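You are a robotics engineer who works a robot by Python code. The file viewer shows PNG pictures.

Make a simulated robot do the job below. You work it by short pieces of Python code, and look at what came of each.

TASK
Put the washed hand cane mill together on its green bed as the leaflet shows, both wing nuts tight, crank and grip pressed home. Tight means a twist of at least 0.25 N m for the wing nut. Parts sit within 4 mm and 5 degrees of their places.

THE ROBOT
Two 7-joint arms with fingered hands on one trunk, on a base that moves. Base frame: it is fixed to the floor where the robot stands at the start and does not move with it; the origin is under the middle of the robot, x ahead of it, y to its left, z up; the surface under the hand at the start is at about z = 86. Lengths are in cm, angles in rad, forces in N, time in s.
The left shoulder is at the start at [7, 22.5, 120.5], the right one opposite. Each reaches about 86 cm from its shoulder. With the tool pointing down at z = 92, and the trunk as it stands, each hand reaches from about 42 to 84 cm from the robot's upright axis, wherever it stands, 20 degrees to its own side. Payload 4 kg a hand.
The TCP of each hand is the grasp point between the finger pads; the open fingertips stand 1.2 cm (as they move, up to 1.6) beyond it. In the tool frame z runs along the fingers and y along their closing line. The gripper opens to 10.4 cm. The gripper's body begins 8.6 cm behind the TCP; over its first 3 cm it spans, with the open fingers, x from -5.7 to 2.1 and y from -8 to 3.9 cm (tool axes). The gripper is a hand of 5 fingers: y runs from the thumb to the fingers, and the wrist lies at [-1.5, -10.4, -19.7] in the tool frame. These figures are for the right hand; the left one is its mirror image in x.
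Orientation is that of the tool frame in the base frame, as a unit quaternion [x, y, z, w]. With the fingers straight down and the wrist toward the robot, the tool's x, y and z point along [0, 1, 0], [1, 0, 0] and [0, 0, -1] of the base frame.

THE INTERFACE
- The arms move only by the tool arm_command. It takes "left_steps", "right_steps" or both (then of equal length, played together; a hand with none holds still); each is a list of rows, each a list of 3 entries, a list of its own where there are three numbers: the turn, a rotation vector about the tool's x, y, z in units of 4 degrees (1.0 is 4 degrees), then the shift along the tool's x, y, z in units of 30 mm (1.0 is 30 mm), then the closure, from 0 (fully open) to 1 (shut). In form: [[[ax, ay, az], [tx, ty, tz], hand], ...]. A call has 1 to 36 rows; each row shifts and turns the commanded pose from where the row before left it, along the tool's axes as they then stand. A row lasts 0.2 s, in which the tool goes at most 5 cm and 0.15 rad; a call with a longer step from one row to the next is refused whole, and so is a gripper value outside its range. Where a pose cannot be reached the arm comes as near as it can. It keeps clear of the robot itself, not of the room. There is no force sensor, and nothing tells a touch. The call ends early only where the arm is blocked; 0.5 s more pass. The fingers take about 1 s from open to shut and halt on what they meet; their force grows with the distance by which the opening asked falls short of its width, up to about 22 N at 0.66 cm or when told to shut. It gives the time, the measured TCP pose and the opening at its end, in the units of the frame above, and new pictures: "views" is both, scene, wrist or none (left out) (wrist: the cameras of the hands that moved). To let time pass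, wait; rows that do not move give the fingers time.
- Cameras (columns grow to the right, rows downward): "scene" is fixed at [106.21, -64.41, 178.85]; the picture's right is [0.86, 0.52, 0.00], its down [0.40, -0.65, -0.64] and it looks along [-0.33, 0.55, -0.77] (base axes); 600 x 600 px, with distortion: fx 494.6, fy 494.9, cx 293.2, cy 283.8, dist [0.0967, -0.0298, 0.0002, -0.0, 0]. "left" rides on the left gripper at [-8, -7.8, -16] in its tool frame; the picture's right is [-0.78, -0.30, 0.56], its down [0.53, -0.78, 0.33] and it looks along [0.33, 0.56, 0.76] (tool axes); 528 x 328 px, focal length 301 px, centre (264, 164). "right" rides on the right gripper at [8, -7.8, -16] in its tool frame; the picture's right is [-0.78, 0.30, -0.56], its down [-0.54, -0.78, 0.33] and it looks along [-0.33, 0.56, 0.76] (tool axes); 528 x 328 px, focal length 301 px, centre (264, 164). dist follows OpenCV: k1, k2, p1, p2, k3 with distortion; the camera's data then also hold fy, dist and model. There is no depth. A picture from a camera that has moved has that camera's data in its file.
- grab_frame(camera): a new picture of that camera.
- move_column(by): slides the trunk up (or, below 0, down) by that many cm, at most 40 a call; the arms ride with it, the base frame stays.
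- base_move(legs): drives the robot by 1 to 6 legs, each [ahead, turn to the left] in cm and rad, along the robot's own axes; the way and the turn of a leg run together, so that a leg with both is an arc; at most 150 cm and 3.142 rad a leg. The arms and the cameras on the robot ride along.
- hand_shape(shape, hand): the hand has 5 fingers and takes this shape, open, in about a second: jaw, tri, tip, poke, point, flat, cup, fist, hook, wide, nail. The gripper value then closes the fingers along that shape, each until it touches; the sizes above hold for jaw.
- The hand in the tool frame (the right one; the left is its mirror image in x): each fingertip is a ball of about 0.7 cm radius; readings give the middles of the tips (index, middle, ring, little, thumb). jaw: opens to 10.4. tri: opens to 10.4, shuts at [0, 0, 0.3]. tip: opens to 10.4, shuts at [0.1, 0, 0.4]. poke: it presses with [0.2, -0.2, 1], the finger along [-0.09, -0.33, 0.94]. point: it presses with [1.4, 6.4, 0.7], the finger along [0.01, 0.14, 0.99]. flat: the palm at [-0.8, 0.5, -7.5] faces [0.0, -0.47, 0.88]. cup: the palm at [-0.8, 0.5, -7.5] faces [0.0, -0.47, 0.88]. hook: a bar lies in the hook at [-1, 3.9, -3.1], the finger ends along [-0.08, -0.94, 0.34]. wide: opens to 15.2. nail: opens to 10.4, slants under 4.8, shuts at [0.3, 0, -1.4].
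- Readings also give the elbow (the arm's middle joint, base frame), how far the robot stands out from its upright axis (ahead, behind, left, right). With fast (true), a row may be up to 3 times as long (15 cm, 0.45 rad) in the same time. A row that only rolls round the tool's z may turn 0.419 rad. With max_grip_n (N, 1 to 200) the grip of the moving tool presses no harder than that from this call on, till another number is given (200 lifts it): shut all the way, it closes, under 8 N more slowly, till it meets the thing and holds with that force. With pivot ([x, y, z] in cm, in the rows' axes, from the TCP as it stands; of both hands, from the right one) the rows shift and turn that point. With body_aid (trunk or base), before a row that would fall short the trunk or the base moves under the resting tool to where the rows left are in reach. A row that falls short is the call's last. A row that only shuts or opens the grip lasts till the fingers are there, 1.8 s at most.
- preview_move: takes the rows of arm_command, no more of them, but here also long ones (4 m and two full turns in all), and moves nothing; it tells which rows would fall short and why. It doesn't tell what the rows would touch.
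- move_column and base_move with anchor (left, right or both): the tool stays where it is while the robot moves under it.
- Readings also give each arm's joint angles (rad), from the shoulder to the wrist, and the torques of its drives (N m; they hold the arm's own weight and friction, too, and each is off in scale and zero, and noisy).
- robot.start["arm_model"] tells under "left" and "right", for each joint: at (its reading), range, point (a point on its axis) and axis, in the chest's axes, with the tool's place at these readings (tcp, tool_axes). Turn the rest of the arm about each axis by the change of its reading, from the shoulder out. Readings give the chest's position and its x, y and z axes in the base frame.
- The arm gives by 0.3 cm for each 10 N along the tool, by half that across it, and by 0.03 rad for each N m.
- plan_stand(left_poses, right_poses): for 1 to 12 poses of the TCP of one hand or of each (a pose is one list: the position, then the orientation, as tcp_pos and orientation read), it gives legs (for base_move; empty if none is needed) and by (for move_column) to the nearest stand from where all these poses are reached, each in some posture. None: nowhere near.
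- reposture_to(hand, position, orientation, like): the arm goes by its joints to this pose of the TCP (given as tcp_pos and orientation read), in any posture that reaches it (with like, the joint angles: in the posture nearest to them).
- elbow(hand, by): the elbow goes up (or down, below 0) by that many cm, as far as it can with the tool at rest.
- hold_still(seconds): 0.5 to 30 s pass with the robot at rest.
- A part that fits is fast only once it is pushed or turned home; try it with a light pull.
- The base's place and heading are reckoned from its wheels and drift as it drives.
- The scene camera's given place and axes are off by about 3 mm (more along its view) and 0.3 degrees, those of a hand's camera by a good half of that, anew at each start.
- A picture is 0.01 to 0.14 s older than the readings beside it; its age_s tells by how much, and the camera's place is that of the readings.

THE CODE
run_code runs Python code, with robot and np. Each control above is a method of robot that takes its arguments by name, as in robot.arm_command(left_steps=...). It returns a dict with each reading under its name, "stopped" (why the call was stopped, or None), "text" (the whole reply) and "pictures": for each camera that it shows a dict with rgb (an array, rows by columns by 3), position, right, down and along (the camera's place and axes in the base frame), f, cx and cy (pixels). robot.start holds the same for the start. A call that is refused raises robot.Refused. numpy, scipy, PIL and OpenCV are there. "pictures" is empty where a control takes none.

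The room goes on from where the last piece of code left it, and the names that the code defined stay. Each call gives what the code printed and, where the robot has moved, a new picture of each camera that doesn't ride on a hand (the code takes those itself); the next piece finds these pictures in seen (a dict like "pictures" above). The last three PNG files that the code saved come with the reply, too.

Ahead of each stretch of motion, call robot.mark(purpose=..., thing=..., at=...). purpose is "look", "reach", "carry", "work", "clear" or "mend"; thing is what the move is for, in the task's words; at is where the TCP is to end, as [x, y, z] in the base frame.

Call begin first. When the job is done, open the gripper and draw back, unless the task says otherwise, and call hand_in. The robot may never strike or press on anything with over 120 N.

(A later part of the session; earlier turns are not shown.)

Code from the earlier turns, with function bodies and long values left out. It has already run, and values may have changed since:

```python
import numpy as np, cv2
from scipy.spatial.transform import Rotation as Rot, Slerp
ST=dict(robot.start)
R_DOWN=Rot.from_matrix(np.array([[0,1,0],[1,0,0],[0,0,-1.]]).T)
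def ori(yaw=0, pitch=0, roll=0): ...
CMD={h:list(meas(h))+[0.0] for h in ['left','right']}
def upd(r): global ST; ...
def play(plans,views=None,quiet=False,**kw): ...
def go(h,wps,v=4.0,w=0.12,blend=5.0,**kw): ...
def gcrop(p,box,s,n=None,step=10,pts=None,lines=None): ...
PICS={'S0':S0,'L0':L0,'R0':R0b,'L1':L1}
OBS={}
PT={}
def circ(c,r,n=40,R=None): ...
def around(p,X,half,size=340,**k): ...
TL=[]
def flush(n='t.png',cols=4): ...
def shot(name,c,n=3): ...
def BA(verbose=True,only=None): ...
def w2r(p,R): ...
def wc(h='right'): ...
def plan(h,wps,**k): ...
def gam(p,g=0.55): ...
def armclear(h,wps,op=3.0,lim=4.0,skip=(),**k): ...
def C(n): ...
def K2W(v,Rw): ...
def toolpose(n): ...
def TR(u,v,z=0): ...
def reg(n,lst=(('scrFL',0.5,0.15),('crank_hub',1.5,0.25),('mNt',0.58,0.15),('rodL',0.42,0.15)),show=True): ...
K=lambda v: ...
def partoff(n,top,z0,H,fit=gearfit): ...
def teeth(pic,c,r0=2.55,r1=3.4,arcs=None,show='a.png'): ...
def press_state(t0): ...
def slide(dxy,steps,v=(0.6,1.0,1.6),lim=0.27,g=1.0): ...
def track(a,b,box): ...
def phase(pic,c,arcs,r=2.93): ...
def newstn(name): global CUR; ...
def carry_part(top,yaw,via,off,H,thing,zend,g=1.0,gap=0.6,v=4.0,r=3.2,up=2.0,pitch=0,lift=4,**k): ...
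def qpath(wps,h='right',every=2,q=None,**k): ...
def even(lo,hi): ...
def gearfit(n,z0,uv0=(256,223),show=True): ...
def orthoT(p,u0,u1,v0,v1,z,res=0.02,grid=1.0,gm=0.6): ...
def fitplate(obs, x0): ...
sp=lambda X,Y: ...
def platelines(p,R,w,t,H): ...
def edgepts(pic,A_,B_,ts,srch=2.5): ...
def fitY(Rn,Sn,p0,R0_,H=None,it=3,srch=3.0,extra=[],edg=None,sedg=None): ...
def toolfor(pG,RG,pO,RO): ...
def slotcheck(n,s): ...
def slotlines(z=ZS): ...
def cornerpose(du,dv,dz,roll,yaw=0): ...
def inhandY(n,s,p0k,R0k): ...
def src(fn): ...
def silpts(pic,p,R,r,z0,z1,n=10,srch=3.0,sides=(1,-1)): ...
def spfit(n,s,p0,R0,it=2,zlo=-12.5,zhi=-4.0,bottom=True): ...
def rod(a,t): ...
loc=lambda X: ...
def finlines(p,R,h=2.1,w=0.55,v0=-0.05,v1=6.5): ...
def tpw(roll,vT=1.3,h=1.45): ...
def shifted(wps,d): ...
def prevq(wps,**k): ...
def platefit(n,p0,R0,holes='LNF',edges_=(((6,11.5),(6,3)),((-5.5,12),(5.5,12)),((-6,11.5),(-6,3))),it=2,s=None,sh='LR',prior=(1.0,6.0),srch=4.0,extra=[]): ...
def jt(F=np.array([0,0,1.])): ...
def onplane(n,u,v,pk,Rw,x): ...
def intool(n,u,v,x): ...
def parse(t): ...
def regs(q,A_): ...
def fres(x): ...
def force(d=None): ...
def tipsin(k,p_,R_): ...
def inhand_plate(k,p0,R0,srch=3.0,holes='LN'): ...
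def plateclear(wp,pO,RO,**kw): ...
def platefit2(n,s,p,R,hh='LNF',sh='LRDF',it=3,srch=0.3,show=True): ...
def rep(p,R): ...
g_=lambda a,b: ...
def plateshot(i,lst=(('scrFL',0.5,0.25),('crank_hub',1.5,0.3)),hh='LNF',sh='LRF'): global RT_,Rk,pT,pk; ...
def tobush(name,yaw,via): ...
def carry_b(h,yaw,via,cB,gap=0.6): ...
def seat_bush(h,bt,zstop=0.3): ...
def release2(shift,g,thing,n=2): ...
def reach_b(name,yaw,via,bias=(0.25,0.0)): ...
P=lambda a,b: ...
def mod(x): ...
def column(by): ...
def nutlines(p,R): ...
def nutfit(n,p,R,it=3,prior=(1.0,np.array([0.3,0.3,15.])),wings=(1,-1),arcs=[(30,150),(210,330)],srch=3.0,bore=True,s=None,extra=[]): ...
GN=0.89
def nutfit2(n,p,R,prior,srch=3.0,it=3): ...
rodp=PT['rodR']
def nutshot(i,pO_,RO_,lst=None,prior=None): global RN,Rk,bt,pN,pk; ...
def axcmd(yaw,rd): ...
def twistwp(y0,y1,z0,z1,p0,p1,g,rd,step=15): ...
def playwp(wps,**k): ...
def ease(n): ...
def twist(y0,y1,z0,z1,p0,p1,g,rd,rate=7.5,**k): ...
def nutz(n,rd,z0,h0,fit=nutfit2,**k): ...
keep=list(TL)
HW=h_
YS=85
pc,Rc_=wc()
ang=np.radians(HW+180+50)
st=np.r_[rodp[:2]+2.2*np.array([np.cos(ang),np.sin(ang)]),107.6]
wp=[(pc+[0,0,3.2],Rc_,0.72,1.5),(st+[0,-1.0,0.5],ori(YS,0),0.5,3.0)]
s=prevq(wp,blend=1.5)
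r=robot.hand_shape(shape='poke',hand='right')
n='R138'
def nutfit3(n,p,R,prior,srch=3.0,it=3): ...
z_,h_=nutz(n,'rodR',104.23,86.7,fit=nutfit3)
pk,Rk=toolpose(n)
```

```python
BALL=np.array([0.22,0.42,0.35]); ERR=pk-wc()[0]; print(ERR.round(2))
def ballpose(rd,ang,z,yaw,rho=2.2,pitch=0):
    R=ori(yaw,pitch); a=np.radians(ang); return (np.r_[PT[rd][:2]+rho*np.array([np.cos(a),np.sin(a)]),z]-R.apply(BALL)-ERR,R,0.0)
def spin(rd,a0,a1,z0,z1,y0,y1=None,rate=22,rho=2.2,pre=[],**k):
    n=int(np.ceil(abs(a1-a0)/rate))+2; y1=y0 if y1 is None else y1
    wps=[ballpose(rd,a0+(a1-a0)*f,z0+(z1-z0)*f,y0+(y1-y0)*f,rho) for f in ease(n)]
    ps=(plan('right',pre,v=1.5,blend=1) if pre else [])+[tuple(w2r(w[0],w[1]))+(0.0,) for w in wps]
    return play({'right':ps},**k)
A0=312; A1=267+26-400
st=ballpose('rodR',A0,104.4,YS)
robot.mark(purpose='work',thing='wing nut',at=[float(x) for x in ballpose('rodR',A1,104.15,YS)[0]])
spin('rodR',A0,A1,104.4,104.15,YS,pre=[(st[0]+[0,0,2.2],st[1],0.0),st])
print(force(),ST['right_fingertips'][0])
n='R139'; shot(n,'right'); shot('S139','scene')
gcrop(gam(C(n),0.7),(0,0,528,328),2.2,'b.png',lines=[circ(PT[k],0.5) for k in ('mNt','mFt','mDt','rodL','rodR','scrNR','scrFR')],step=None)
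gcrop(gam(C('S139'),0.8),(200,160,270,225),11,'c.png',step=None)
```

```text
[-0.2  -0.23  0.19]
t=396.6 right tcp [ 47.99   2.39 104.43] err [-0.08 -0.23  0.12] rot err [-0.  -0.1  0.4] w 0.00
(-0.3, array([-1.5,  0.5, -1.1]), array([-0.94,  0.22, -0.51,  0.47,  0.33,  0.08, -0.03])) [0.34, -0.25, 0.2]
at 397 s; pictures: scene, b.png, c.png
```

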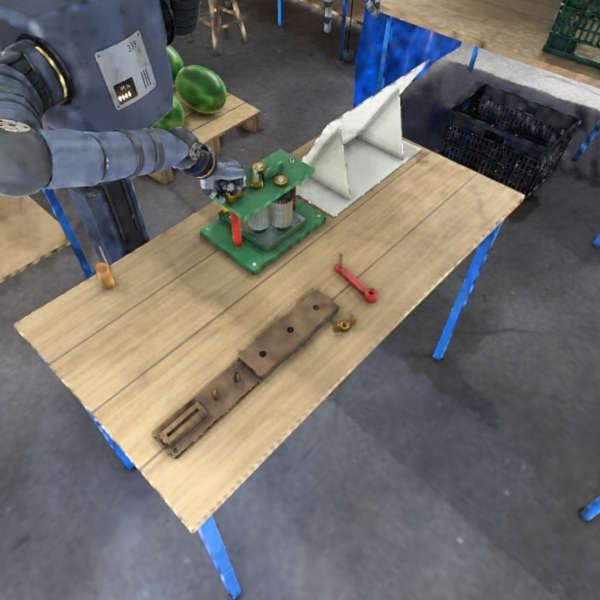

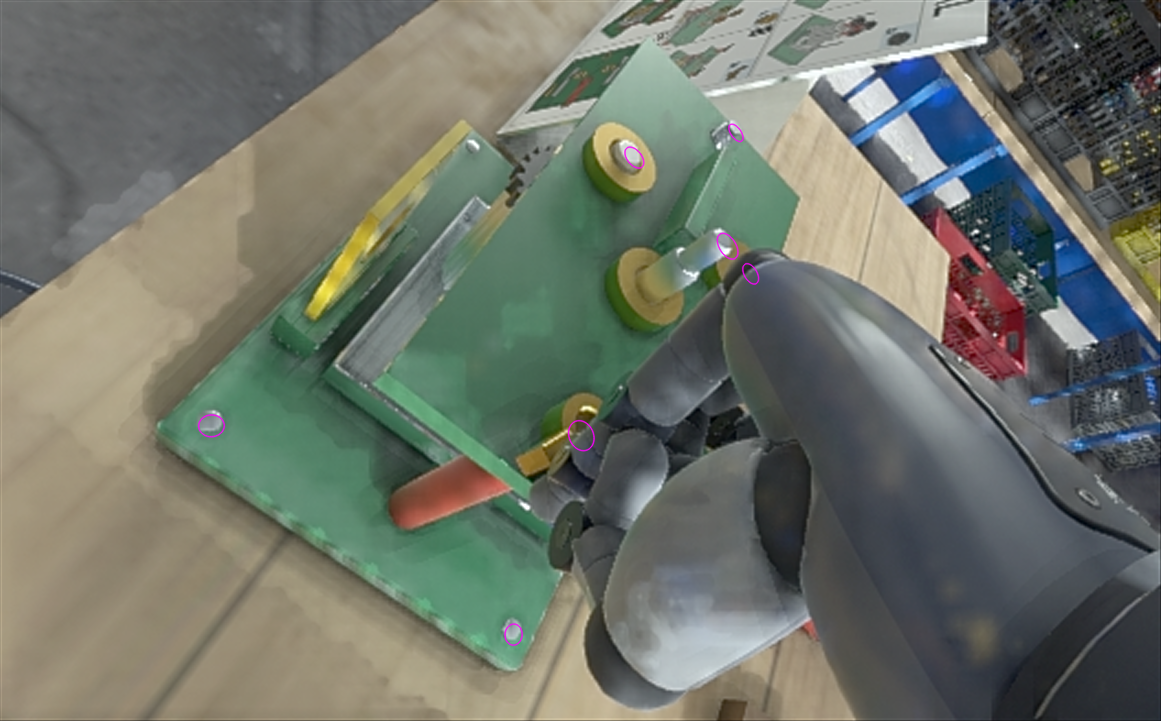

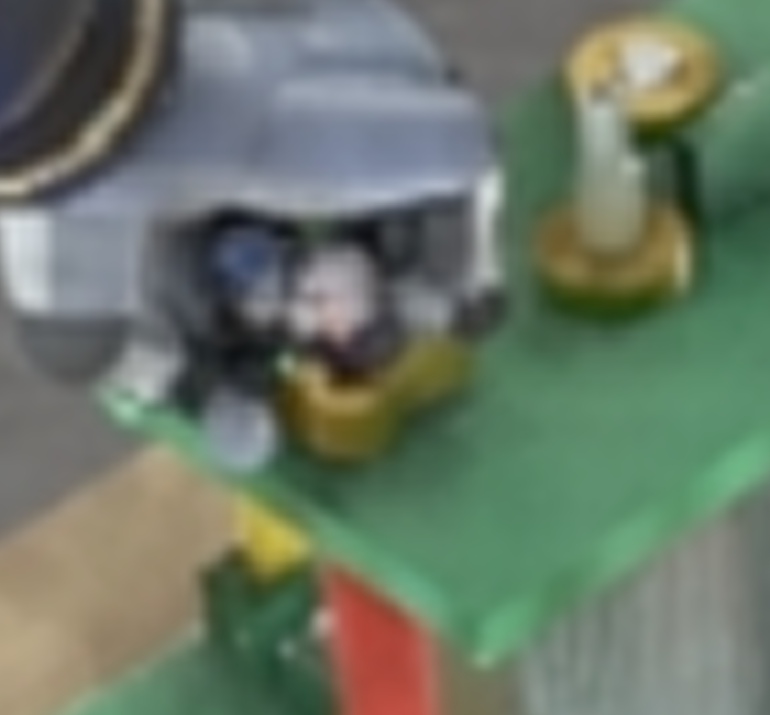

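```python
n='R139'; reg(n,lst=(('scrNR',0.5,0.25),('scrFR',0.5,0.25),('mNt',0.58,0.2),('scrNL',0.5,0.2)),show=False)
pk,Rk=toolpose(n); ball=pk+(Rk*R_DOWN).apply(PICS[n]['tips'][0]); d_=ball-PT['rodR']; print('ball',ball.round(2),'rho',np.linalg.norm(d_[:2]).round(2),'ang',np.degrees(np.arctan2(d_[1],d_[0])).round(1),(pk-wc()[0]).round(2))
TL.clear()
for z,h in ((104.0,227),(103.85,227)):
    p_=np.r_[PT['rodR'][:2],z]; R_=Rot.from_euler('z',h,degrees=True)
    TL.append(around(gam(C(n),0.7),p_,3.3,size=560,lines=nutlines(p_,R_)))
TL.append(around(gam(C(n),0.7),p_,3.3,size=560))
for z,h in ((104.0,227),(103.85,227)):
    p_=np.r_[PT['rodR'][:2],z]; TL.append(around(gam(C('S139'),0.7),p_,3.6,size=560,lines=nutlines(p_,R_)))
p_=np.r_[PT['rodR'][:2],104.24]; TL.append(around(gam(C('S138'),0.7),p_,3.6,size=560,lines=nutlines(p_,Rot.from_euler('z',87,degrees=True))))
flush('a.png',3)
```

```text
scrNR R139 [38.09  5.05 88.05] r 0.49 rms 0.007
scrFR R139 [55.41  1.31 88.04] r 0.50 rms 0.009
mNt R139 [ 46.91  17.68 103.55] r 0.55 rms 0.011
scrNL R139 [43.13 28.44 88.07] r 0.51 rms 0.022
  big L0 gear3_old [-1.9 -0.2]
  big R45 mFt [-0.9 -0.8]
  big R55 mDt [ 0.7 -0.9]
cost 156.3 n 589 {'scene': [-0.09, 0.04, 0.76, 0.18, -0.17, 0.15], 'left': [0.02, -0.06, -0.09, 0.14, -0.13, -0.0], 'right': [0.0, -0.22, -0.11, -0.06, -0.14, -0.3]} {'B': [-0.16, -0.11, -0.03], 'M': [-0.21, -0.05, 0.01], 'B2': [-0.19, 0.01, -0.12], 'C': [-0.13, -0.05, -0.17], 'M2': [-0.19, -0.04, -0.17]}
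ball [ 47.32   2.01 104.29] rho 2.88 ang -106.3 [-0.2  -0.24  0.19]
at 397 s; pictures: a.png
```

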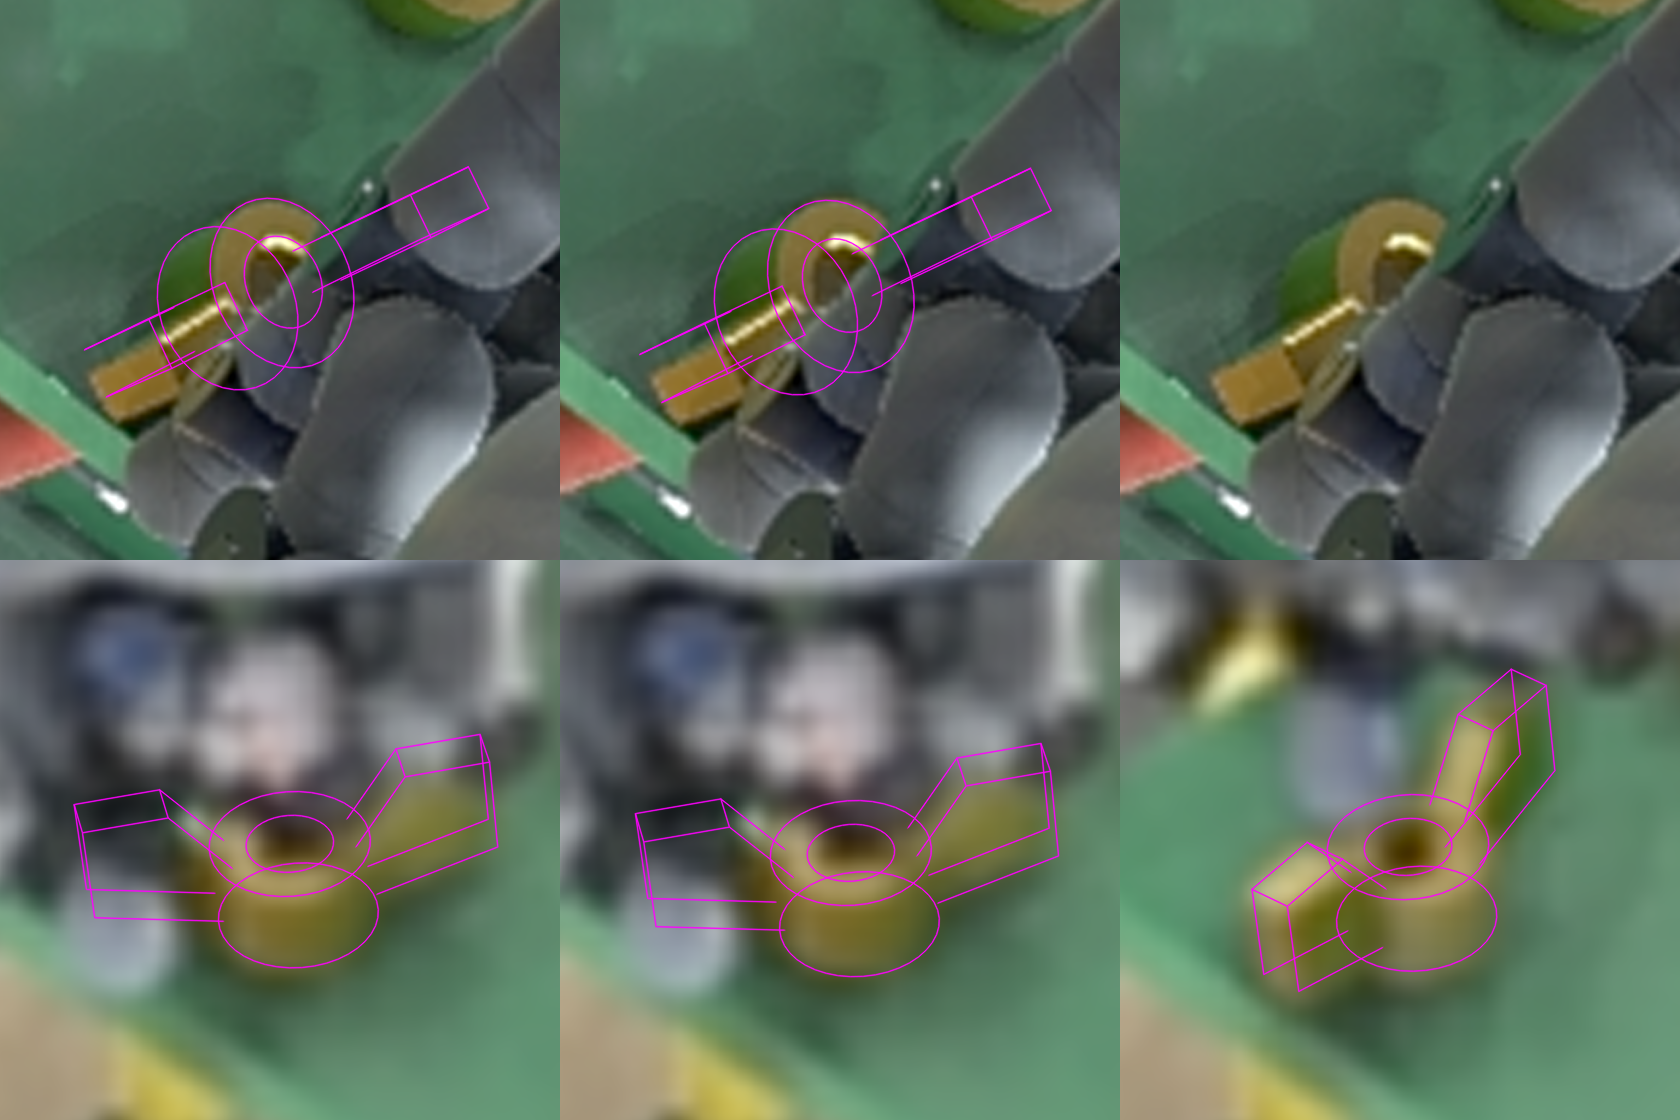

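```python
BALL=np.array([0.25,-0.25,0.25])
def spin(rd,a0,a1,z0,z1,y0,y1=None,rate=22,rho=2.2,rho0=None,pre=[],**k):
    n=int(np.ceil(abs(a1-a0)/rate))+2; y1=y0 if y1 is None else y1; rho0=rho0 or rho
    wps=[ballpose(rd,a0+(a1-a0)*f,z0+(z1-z0)*f,y0+(y1-y0)*f,rho+(rho0-rho)*max(0,1-f*abs(a1-a0)/50)) for f in ease(n)]
    ps=(plan('right',pre,v=1.5,blend=1) if pre else [])+[tuple(w2r(w[0],w[1]))+(0.0,) for w in wps]
    return play({'right':ps},**k)
def ballstate(i,rd,lst=None):
    global pk,Rk
    n='R%d'%i; shot(n,'right'); shot('S%d'%i,'scene')
    if lst: reg(n,lst=lst,show=False)
    pk,Rk=toolpose(n); ball=pk+(Rk*R_DOWN).apply(PICS[n]['tips'][0]); d_=ball-PT[rd]; a=np.degrees(np.arctan2(d_[1],d_[0])); F=force()[1]
    tq=(d_[0]*F[1]-d_[1]*F[0])/100
    print('ball',ball.round(2),'rho %.2f ang %.1f'%(np.linalg.norm(d_[:2]),a),'tip',PICS[n]['tips'][0],'F',F,'torque %.3f'%-tq,'err',(pk-wc()[0]).round(2)); return a
A2=259-300
robot.mark(purpose='work',thing='wing nut',at=[float(x) for x in ballpose('rodR',A2,104.0,100)[0]])
spin('rodR',254,A2,104.25,104.0,85,100,rho0=2.85)
a=ballstate(140,'rodR',lst=(('scrNR',0.5,0.25),('mNt',0.58,0.2)))
n='R140'; TL.clear()
for z in (103.65,):
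    p_=np.r_[PT['rodR'][:2],z]; R_=Rot.from_euler('z',a-26,degrees=True)
    TL.append(around(gam(C(n),0.7),p_,3.3,size=560,lines=nutlines(p_,R_))); TL.append(around(gam(C(n),0.7),p_,3.3,size=560)); TL.append(around(gam(C('S140'),0.7),p_,3.6,size=560,lines=nutlines(p_,R_)))
flush('a.png',3)
```

```text
t=400.4 right tcp [ 50.36   3.85 104.2 ] err [-0.02 -0.16  0.14] rot err [ 0.1 -0.3  0.5] w 0.00
scrNR R140 [38.27  4.75 88.05] r 0.50 rms 0.008
mNt R140 [ 47.15  17.29 103.55] r 0.53 rms 0.010
  big L0 gear3_old [-2.  -0.2]
  big R45 mFt [-0.9 -0.8]
  big R55 mDt [ 0.7 -0.9]
cost 158.1 n 593 {'scene': [-0.09, 0.04, 0.75, 0.19, -0.17, 0.15], 'left': [0.02, -0.06, -0.09, 0.14, -0.13, -0.0], 'right': [0.01, -0.22, -0.11, -0.06, -0.14, -0.3]} {'B': [-0.16, -0.11, -0.03], 'M': [-0.21, -0.05, 0.01], 'B2': [-0.19, 0.01, -0.11], 'C': [-0.13, -0.05, -0.17], 'M2': [-0.19, -0.04, -0.17]}
ball [ 49.85   3.62 103.94] rho 2.07 ang -34.0 tip [ 0.2  -0.06  0.32] F [-2.1 -1.7 -0.1] torque 0.054 err [-0.16 -0.14  0.2 ]
at 400 s; pictures: scene, a.png
```

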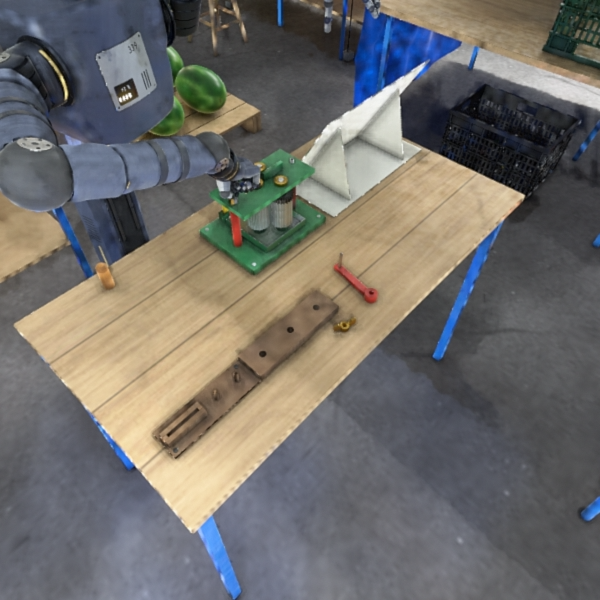

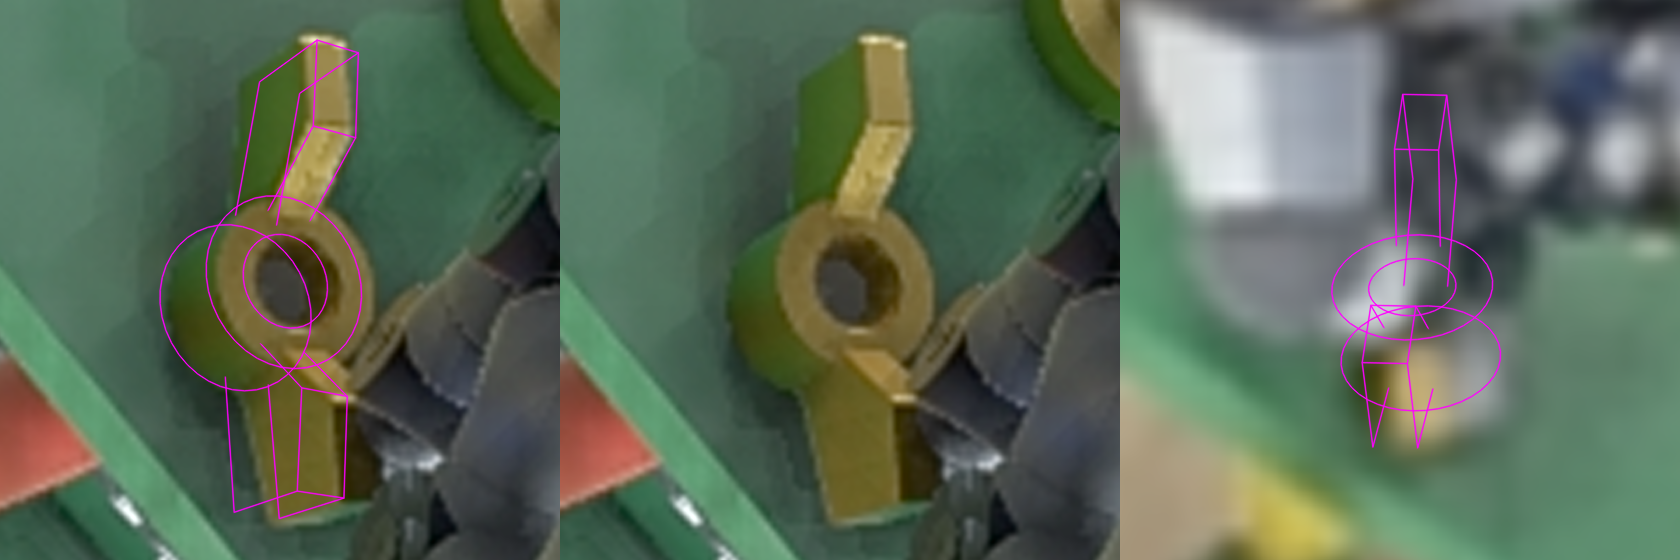

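```python
TL.clear()
p_,R_=nutfit(n,np.r_[PT['rodR'][:2],103.78],Rot.from_euler('z',-53,degrees=True),prior=(np.array([0.05,0.05,1]),np.array([0.2,0.2,15.])),wings=(-1,),srch=3)
print(p_-PT['rodR'],p_[2]-1.2-102.38)
TL.append(around(gam(C(n),0.5),p_,1.3,size=640,lines=[circ(np.r_[p_[:2],103.37],0.42),circ(p_,0.57)])); TL.append(around(gam(C(n),0.5),p_,1.3,size=640)); flush('a.png',3)
```

```text
pose [ 48.17   4.7  103.95] euler zyx [-5.224e+01  3.000e-02  2.000e-02] sd [0.02 0.04 0.06 0.2  0.2  0.51] rms [0.3, 0.3, 0.3, 0.3, 0.2]
[ 0.03606092 -0.08350097  0.57486662] 0.36815479899445336
at 400 s; pictures: a.png
```

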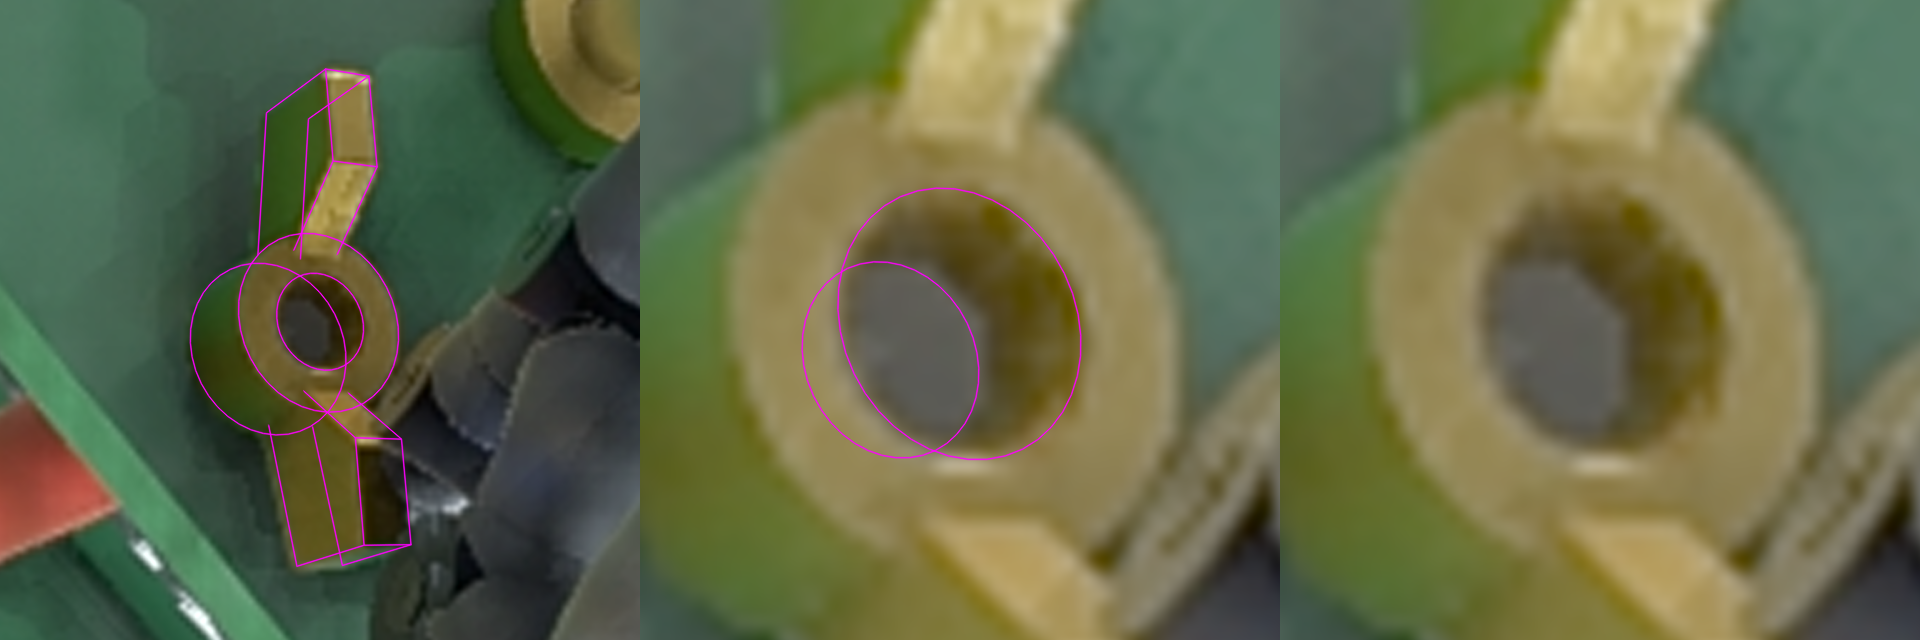

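```python
A3=A2-630
robot.mark(purpose='work',thing='wing nut',at=[float(x) for x in ballpose('rodR',A3,103.95,100)[0]])
spin('rodR',A2,A3,104.0,103.95,100,100,rate=25)
a=ballstate(141,'rodR',lst=(('scrNR',0.5,0.25),('mNt',0.58,0.2)))
def nutcheck(n,rd,z0,h,wings=(-1,),arcs=[(30,150),(210,330)]):
    TL.clear()
    p_,R_=nutfit(n,np.r_[PT[rd][:2],z0],Rot.from_euler('z',h,degrees=True),prior=(np.array([0.05,0.05,1]),np.array([0.2,0.2,15.])),wings=wings,srch=4,arcs=arcs)
    print('base above plate %.2f'%(p_[2]-1.2-102.38))
    TL.append(around(gam(C(n),0.5),p_,1.3,size=640,lines=[circ(np.r_[p_[:2],103.37],0.42),circ(p_,0.57)])); TL.append(around(gam(C('S'+n[1:]),0.7),p_,3.6,size=640,lines=nutlines(p_,R_))); flush('a.png',3); return p_,R_
p_,R_=nutcheck('R141','rodR',103.7,a-20)
```

```text
t=406.4 right tcp [ 49.72   7.24 104.25] err [-0.44  0.13  0.24] rot err [-0.   0.3  0.5] w 0.00
scrNR R141 [38.26  4.86 88.05] r 0.49 rms 0.007
mNt R141 [ 47.08  17.32 103.55] r 0.52 rms 0.013
  big L0 gear3_old [-2.  -0.2]
  big R45 mFt [-0.9 -0.8]
  big R55 mDt [ 0.7 -0.9]
cost 161.5 n 597 {'scene': [-0.1, 0.03, 0.75, 0.19, -0.18, 0.15], 'left': [0.02, -0.07, -0.1, 0.14, -0.12, -0.0], 'right': [0.01, -0.21, -0.11, -0.07, -0.13, -0.31]} {'B': [-0.15, -0.1, -0.04], 'M': [-0.21, -0.05, 0.01], 'B2': [-0.18, 0.01, -0.11], 'C': [-0.13, -0.05, -0.17], 'M2': [-0.18, -0.04, -0.17]}
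ball [ 49.07   6.69 104.14] rho 2.13 ang 63.8 tip [ 0.34 -0.26  0.15] F [ 5.1 -2.5 -1.5] torque 0.121 err [-0.62  0.05  0.29]
pose [ 48.16   4.74 103.64] euler zyx [3.887e+01 2.000e-01 1.000e-02] sd [0.02 0.03 0.07 0.2  0.2  0.36] rms [0.5, 0.7, 0.6, 0.5, 0.6]
base above plate 0.06
at 406 s; pictures: scene, a.png
```

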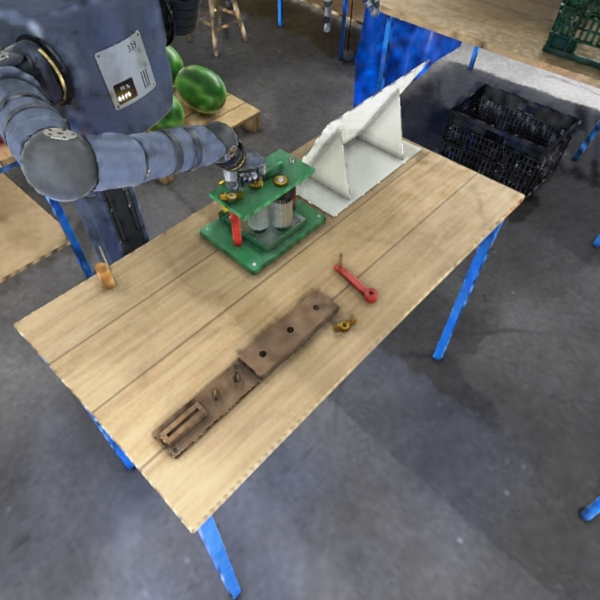

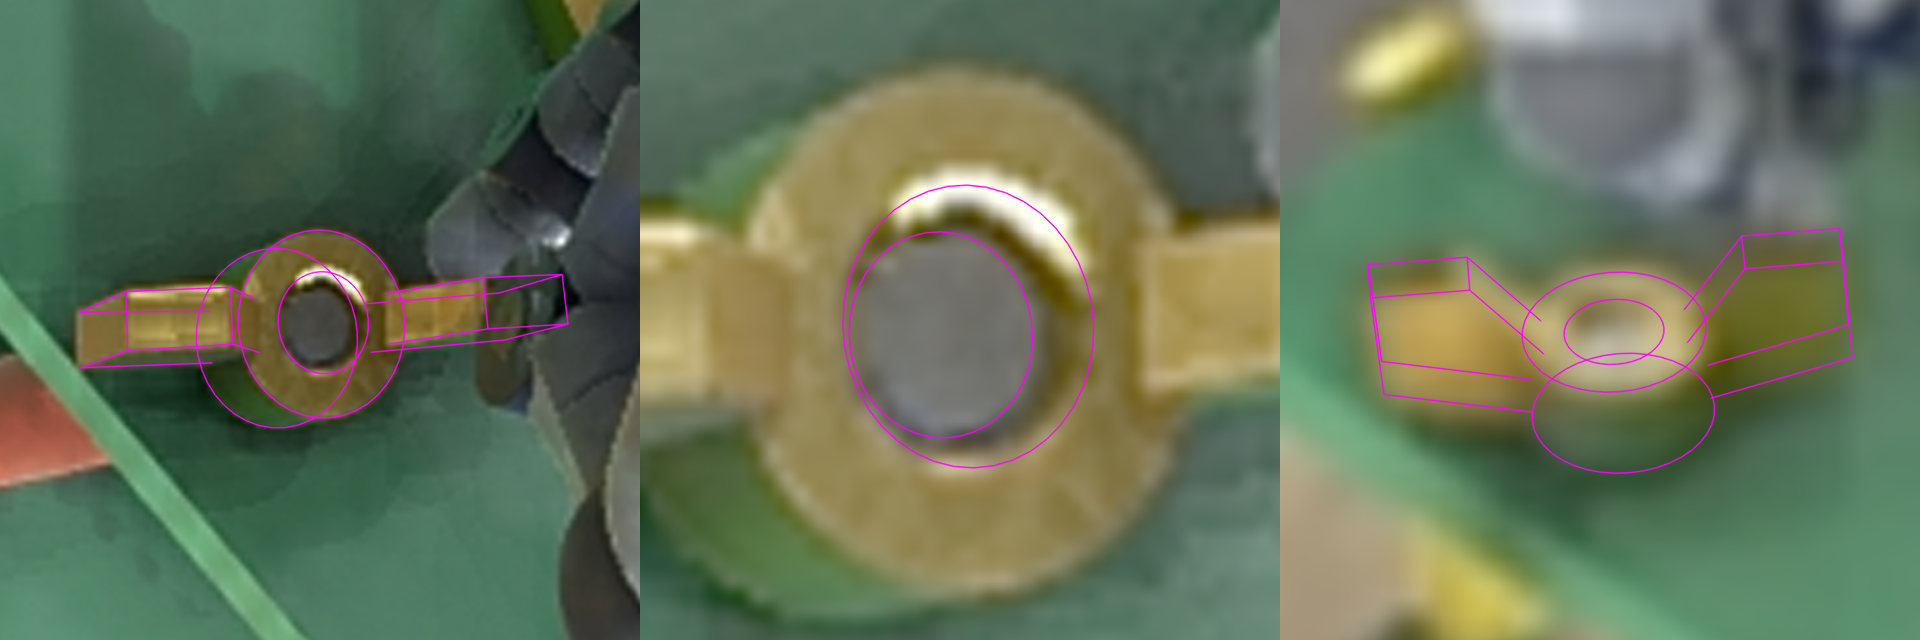

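```python
def pushwing(rd,h,d,dh,z=103.95,r=2.15,yaw=None,v=0.3,pitch=0):
    """command the ball d cm into the wing that is expected at heading h-dh"""
    yaw=(wc()[1]*R_DOWN.inv()).as_euler('ZYX',degrees=True)[0] if yaw is None else yaw; R=ori(yaw,pitch)
    b=np.r_[PT[rd][:2],z]+Rot.from_euler('z',h-dh,degrees=True).apply([r,0.99-d,0])
    t=b-R.apply(BALL)-ERR; robot.mark(purpose='work',thing='wing nut',at=[float(x) for x in t]); return go('right',[(t,R,0.0)],v=v,w=0.06)
def wingstate(i,rd,h,z0=103.6,lst=None,wings=(-1,)):
    a=ballstate(i,rd,lst); p_,R_=nutcheck('R%d'%i,rd,z0,h,wings=wings); h=R_.as_euler('ZYX',degrees=True)[0]
    ball=pk+(Rk*R_DOWN).apply(PICS['R%d'%i]['tips'][0]); print('heading %.1f'%h,'ball in nut frame',R_.inv().apply(ball-p_).round(2),'F in nut frame',R_.inv().apply(force()[1]).round(1)); return h
pushwing('rodR',38.9,1.1,6)
h_=wingstate(142,'rodR',33,lst=(('scrNR',0.5,0.25),))
```

```text
t=407.5 right tcp [ 50.14   6.61 104.33] err [-0.44  0.08  0.32] rot err [0.2 0.2 0.3] w 0.00
scrNR R142 [38.33  4.94 88.05] r 0.50 rms 0.005
  big L0 gear3_old [-2.  -0.2]
  big R45 mFt [-0.9 -0.8]
  big R55 mDt [ 0.7 -0.9]
cost 162.2 n 599 {'scene': [-0.1, 0.03, 0.75, 0.19, -0.18, 0.15], 'left': [0.02, -0.07, -0.09, 0.14, -0.12, -0.0], 'right': [0.01, -0.21, -0.11, -0.07, -0.13, -0.31]} {'B': [-0.15, -0.1, -0.03], 'M': [-0.21, -0.05, 0.01], 'B2': [-0.18, 0.01, -0.11], 'C': [-0.13, -0.05, -0.17], 'M2': [-0.18, -0.04, -0.17]}
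ball [ 49.49   6.27 104.22] rho 2.01 ang 47.7 tip [ 0.32 -0.22  0.17] F [ 4.5 -5.9 -1.4] torque 0.147 err [-0.64  0.17  0.39]
pose [ 48.13   4.75 103.65] euler zyx [36.33 -0.06 -0.  ] sd [0.02 0.03 0.07 0.2  0.2  0.42] rms [0.6, 0.7, 0.8, 1.6, 0.7]
base above plate 0.07
heading 36.3 ball in nut frame [1.99 0.43 0.57] F in nut frame [ 0.1 -7.4 -1.4]
at 407 s; pictures: scene, a.png
```

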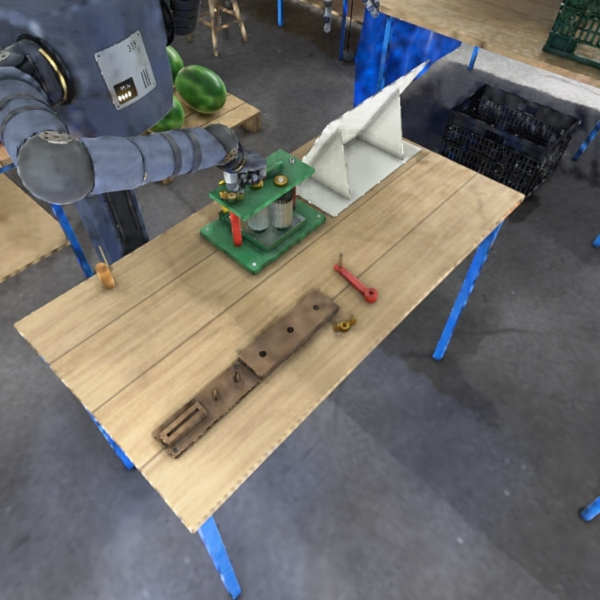

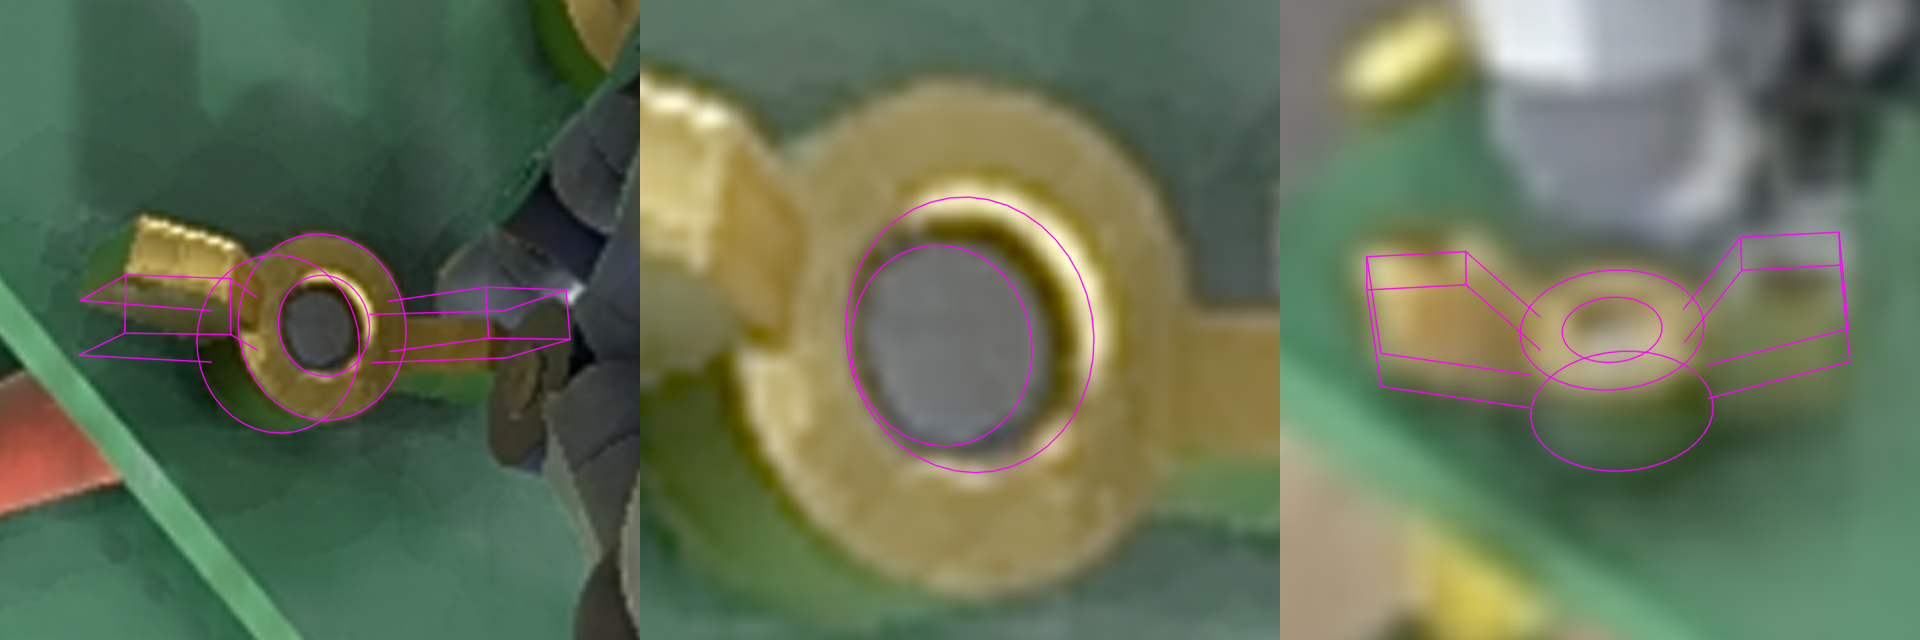

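```python
def arcpush(rd,h0,h1,d0,d1,z0,z1,y1,r=2.1,rate=9):
    y0=(wc()[1]*R_DOWN.inv()).as_euler('ZYX',degrees=True)[0]; n=int(np.ceil(max(abs(h1-h0)/rate,abs(y1-y0)/7)))+2; wps=[]
    for f in ease(n):
        R=ori(y0+(y1-y0)*f); b=np.r_[PT[rd][:2],z0+(z1-z0)*min(1,2*f)]+Rot.from_euler('z',h0+(h1-h0)*f,degrees=True).apply([r,0.99-(d0+(d1-d0)*f),0]); wps.append((b-R.apply(BALL)-ERR,R,0.0))
    robot.mark(purpose='work',thing='wing nut',at=[float(x) for x in wps[-1][0]]); return playwp(wps)
def wingstate(i,rd,z0=103.6,lst=None,wings=(-1,)):
    a=ballstate(i,rd,lst); ball=pk+(Rk*R_DOWN).apply(PICS['R%d'%i]['tips'][0]); rho=np.linalg.norm((ball-PT[rd])[:2])
    p_,R_=nutcheck('R%d'%i,rd,z0,a-np.degrees(np.arcsin(0.88/rho)),wings=wings); h=R_.as_euler('ZYX',degrees=True)[0]
    print('heading %.1f'%h,'ball in nut frame',R_.inv().apply(ball-p_).round(2),'F in nut frame',R_.inv().apply(force()[1]).round(1)); return h
arcpush('rodR',21.7,-28,0.6,0.85,103.95,103.72,70)
h_=wingstate(143,'rodR',lst=(('scrNR',0.5,0.25),))
```

```text
t=409.4 right tcp [ 50.58   5.09 104.45] err [-0.18  0.64  0.67] rot err [0.4 0.1 0.7] w 0.00
scrNR R143 [38.22  4.8  88.05] r 0.50 rms 0.007
  big L0 gear3_old [-2.  -0.2]
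  big R45 mFt [-0.9 -0.8]
  big R55 mDt [ 0.7 -0.9]
cost 162.9 n 601 {'scene': [-0.1, 0.03, 0.75, 0.19, -0.18, 0.15], 'left': [0.02, -0.07, -0.1, 0.14, -0.12, -0.0], 'right': [0.01, -0.21, -0.11, -0.07, -0.13, -0.31]} {'B': [-0.15, -0.1, -0.04], 'M': [-0.21, -0.05, 0.01], 'B2': [-0.18, 0.01, -0.11], 'C': [-0.13, -0.05, -0.17], 'M2': [-0.18, -0.04, -0.17]}
ball [ 50.16   5.26 103.98] rho 2.09 ang 13.1 tip [0.18 0.23 0.47] F [  2.9 -16.9  -6.2] torque 0.357 err [-0.32  0.68  0.67]
pose [ 48.16   4.7  103.6 ] euler zyx [-7.66 -0.02 -0.01] sd [0.03 0.02 0.07 0.2  0.19 0.4 ] rms [0.4, 0.7, 0.3, 0.3, 0.1]
base above plate 0.02
heading -7.7 ball in nut frame [1.91 0.81 0.38] F in nut frame [  5.1 -16.4  -6.2]
at 409 s; pictures: scene, a.png
```

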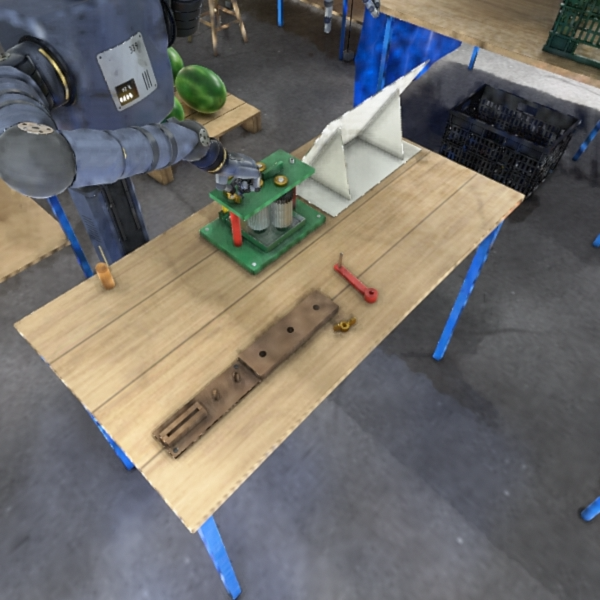

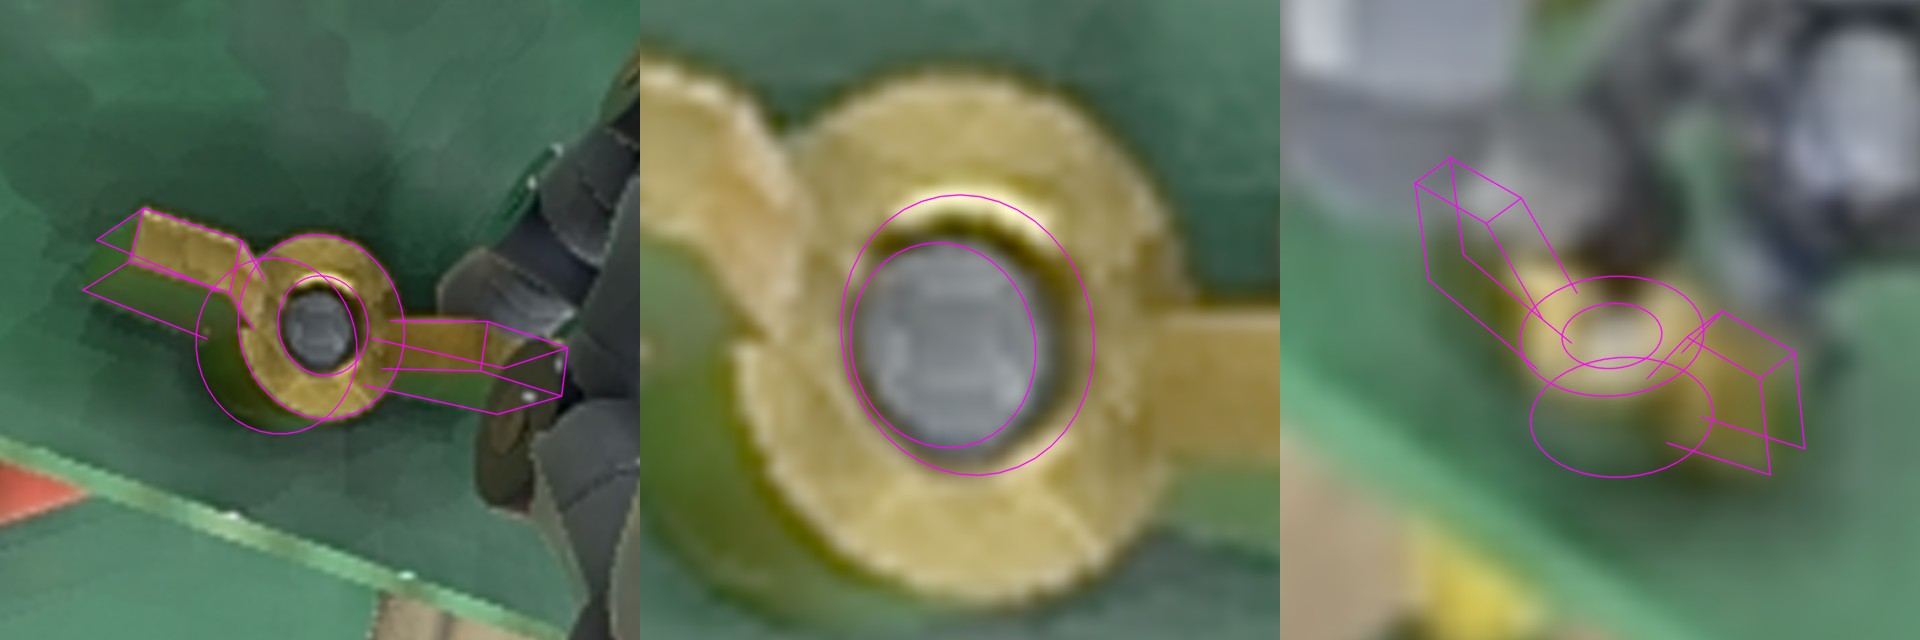

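```python
pc,Rc_=wc(); R=ori(70); b=np.r_[PT['rodR'][:2],103.8]+Rot.from_euler('z',-21,degrees=True).apply([1.95,0.81-1.8,0]); t=b-R.apply(BALL)-ERR; print((t-pc).round(2))
robot.mark(purpose='work',thing='wing nut',at=[float(x) for x in t]); go('right',[(t,R,0.0)],v=0.3)
h_=wingstate(144,'rodR',lst=(('scrNR',0.5,0.25),))
```

```text
[-0.45 -0.76  0.08]
t=410.4 right tcp [ 50.28   4.27 104.66] err [-0.02  0.58  0.8 ] rot err [ 0.4 -0.3  0.7] w 0.00
scrNR R144 [38.31  4.87 88.05] r 0.50 rms 0.008
  big L0 gear3_old [-2.  -0.2]
  big R45 mFt [-0.9 -0.8]
  big R55 mDt [ 0.7 -0.9]
cost 163.0 n 603 {'scene': [-0.1, 0.03, 0.75, 0.19, -0.18, 0.15], 'left': [0.02, -0.07, -0.09, 0.14, -0.12, -0.0], 'right': [0.01, -0.21, -0.11, -0.07, -0.13, -0.31]} {'B': [-0.15, -0.1, -0.04], 'M': [-0.21, -0.05, 0.01], 'B2': [-0.18, 0.01, -0.11], 'C': [-0.13, -0.05, -0.17], 'M2': [-0.18, -0.04, -0.17]}
ball [ 50.02   5.2  104.21] rho 1.93 ang 12.6 tip [0.37 0.99 0.57] F [ -2.  -16.7  -6.5] torque 0.307 err [-0.08  0.61  0.92]
pose [ 48.14   4.7  103.77] euler zyx [-9.37 -0.03 -0.02] sd [0.03 0.02 0.07 0.2  0.19 0.43] rms [0.3, 0.6, 0.4, 0.4, 0.2]
base above plate 0.19
heading -9.4 ball in nut frame [1.77 0.81 0.44] F in nut frame [  0.7 -16.8  -6.5]
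at 410 s; pictures: scene, a.png
```

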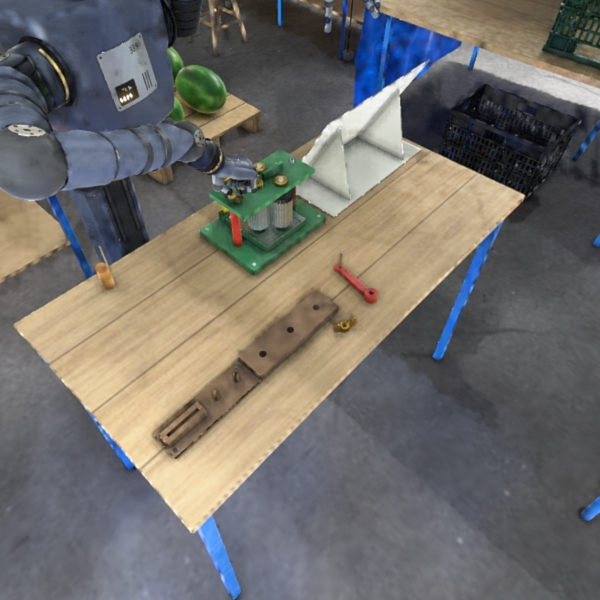

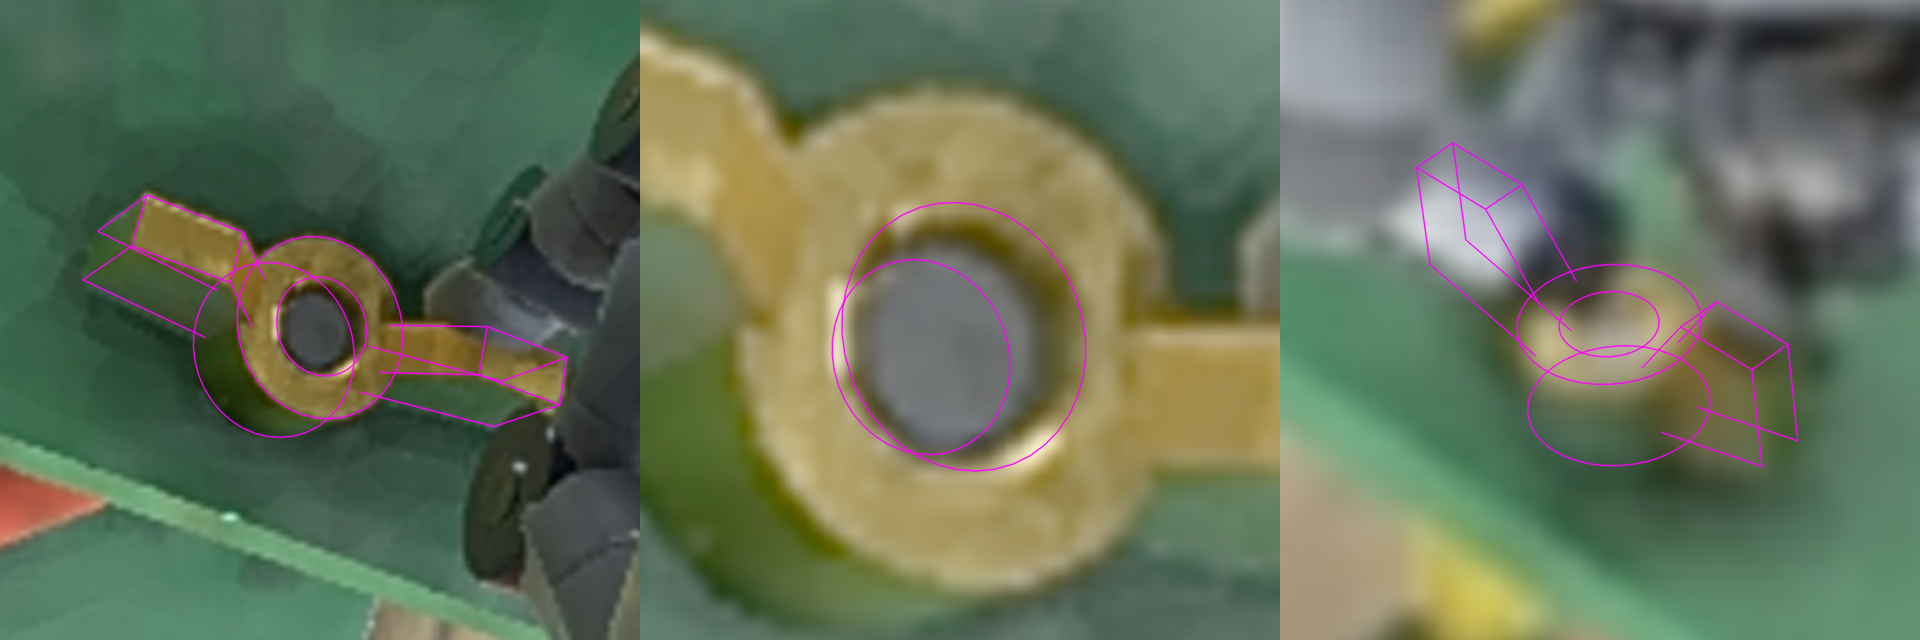

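```python
def bw(rd,h,r,y,z,yaw):
    R=ori(yaw); return (np.r_[PT[rd][:2],z]+Rot.from_euler('z',h,degrees=True).apply([r,y,0])-R.apply(BALL)-ERR,R,0.0)
w1=bw('rodR',-9.4,2.0,0.95,103.8,70); w2=bw('rodR',-9.4,2.45,0.95,103.7,70); w3=bw('rodR',-16,2.42,-0.2,103.7,70); w4=bw('rodR',-21,2.4,-0.7,103.7,70)
robot.mark(purpose='work',thing='wing nut',at=[float(x) for x in w4[0]])
go('right',[w1+(0.7,),w2+(0.3,),w3+(0.35,),w4+(0.25,)],v=0.5,blend=0.1)
h_=wingstate(145,'rodR',lst=(('scrNR',0.5,0.25),))
```

```text
t=413.3 right tcp [ 50.78   4.51 104.48] err [-0.05  0.71  0.72] rot err [ 0.4 -0.2  0.7] w 0.00
scrNR R145 [38.31  4.71 88.05] r 0.50 rms 0.006
  big L0 gear3_old [-2.  -0.2]
  big R45 mFt [-0.9 -0.8]
  big R55 mDt [ 0.7 -0.9]
cost 165.2 n 605 {'scene': [-0.1, 0.03, 0.74, 0.19, -0.18, 0.16], 'left': [0.02, -0.07, -0.1, 0.14, -0.12, -0.01], 'right': [0.01, -0.21, -0.11, -0.08, -0.13, -0.31]} {'B': [-0.15, -0.1, -0.04], 'M': [-0.21, -0.05, 0.0], 'B2': [-0.18, 0.0, -0.11], 'C': [-0.13, -0.05, -0.17], 'M2': [-0.18, -0.04, -0.17]}
ball [ 50.25   5.11 104.04] rho 2.15 ang 8.8 tip [0.43 0.67 0.46] F [ -1.  -16.5  -5.2] torque 0.347 err [-0.21  0.69  0.74]
pose [ 48.14   4.7  103.68] euler zyx [-1.37e+01 -3.00e-02 -1.00e-02] sd [0.03 0.02 0.07 0.2  0.19 0.42] rms [0.3, 0.7, 0.3, 0.3, 0.1]
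base above plate 0.10
heading -13.7 ball in nut frame [1.96 0.9  0.36] F in nut frame [  2.9 -16.3  -5.2]
at 413 s; pictures: scene, a.png
```

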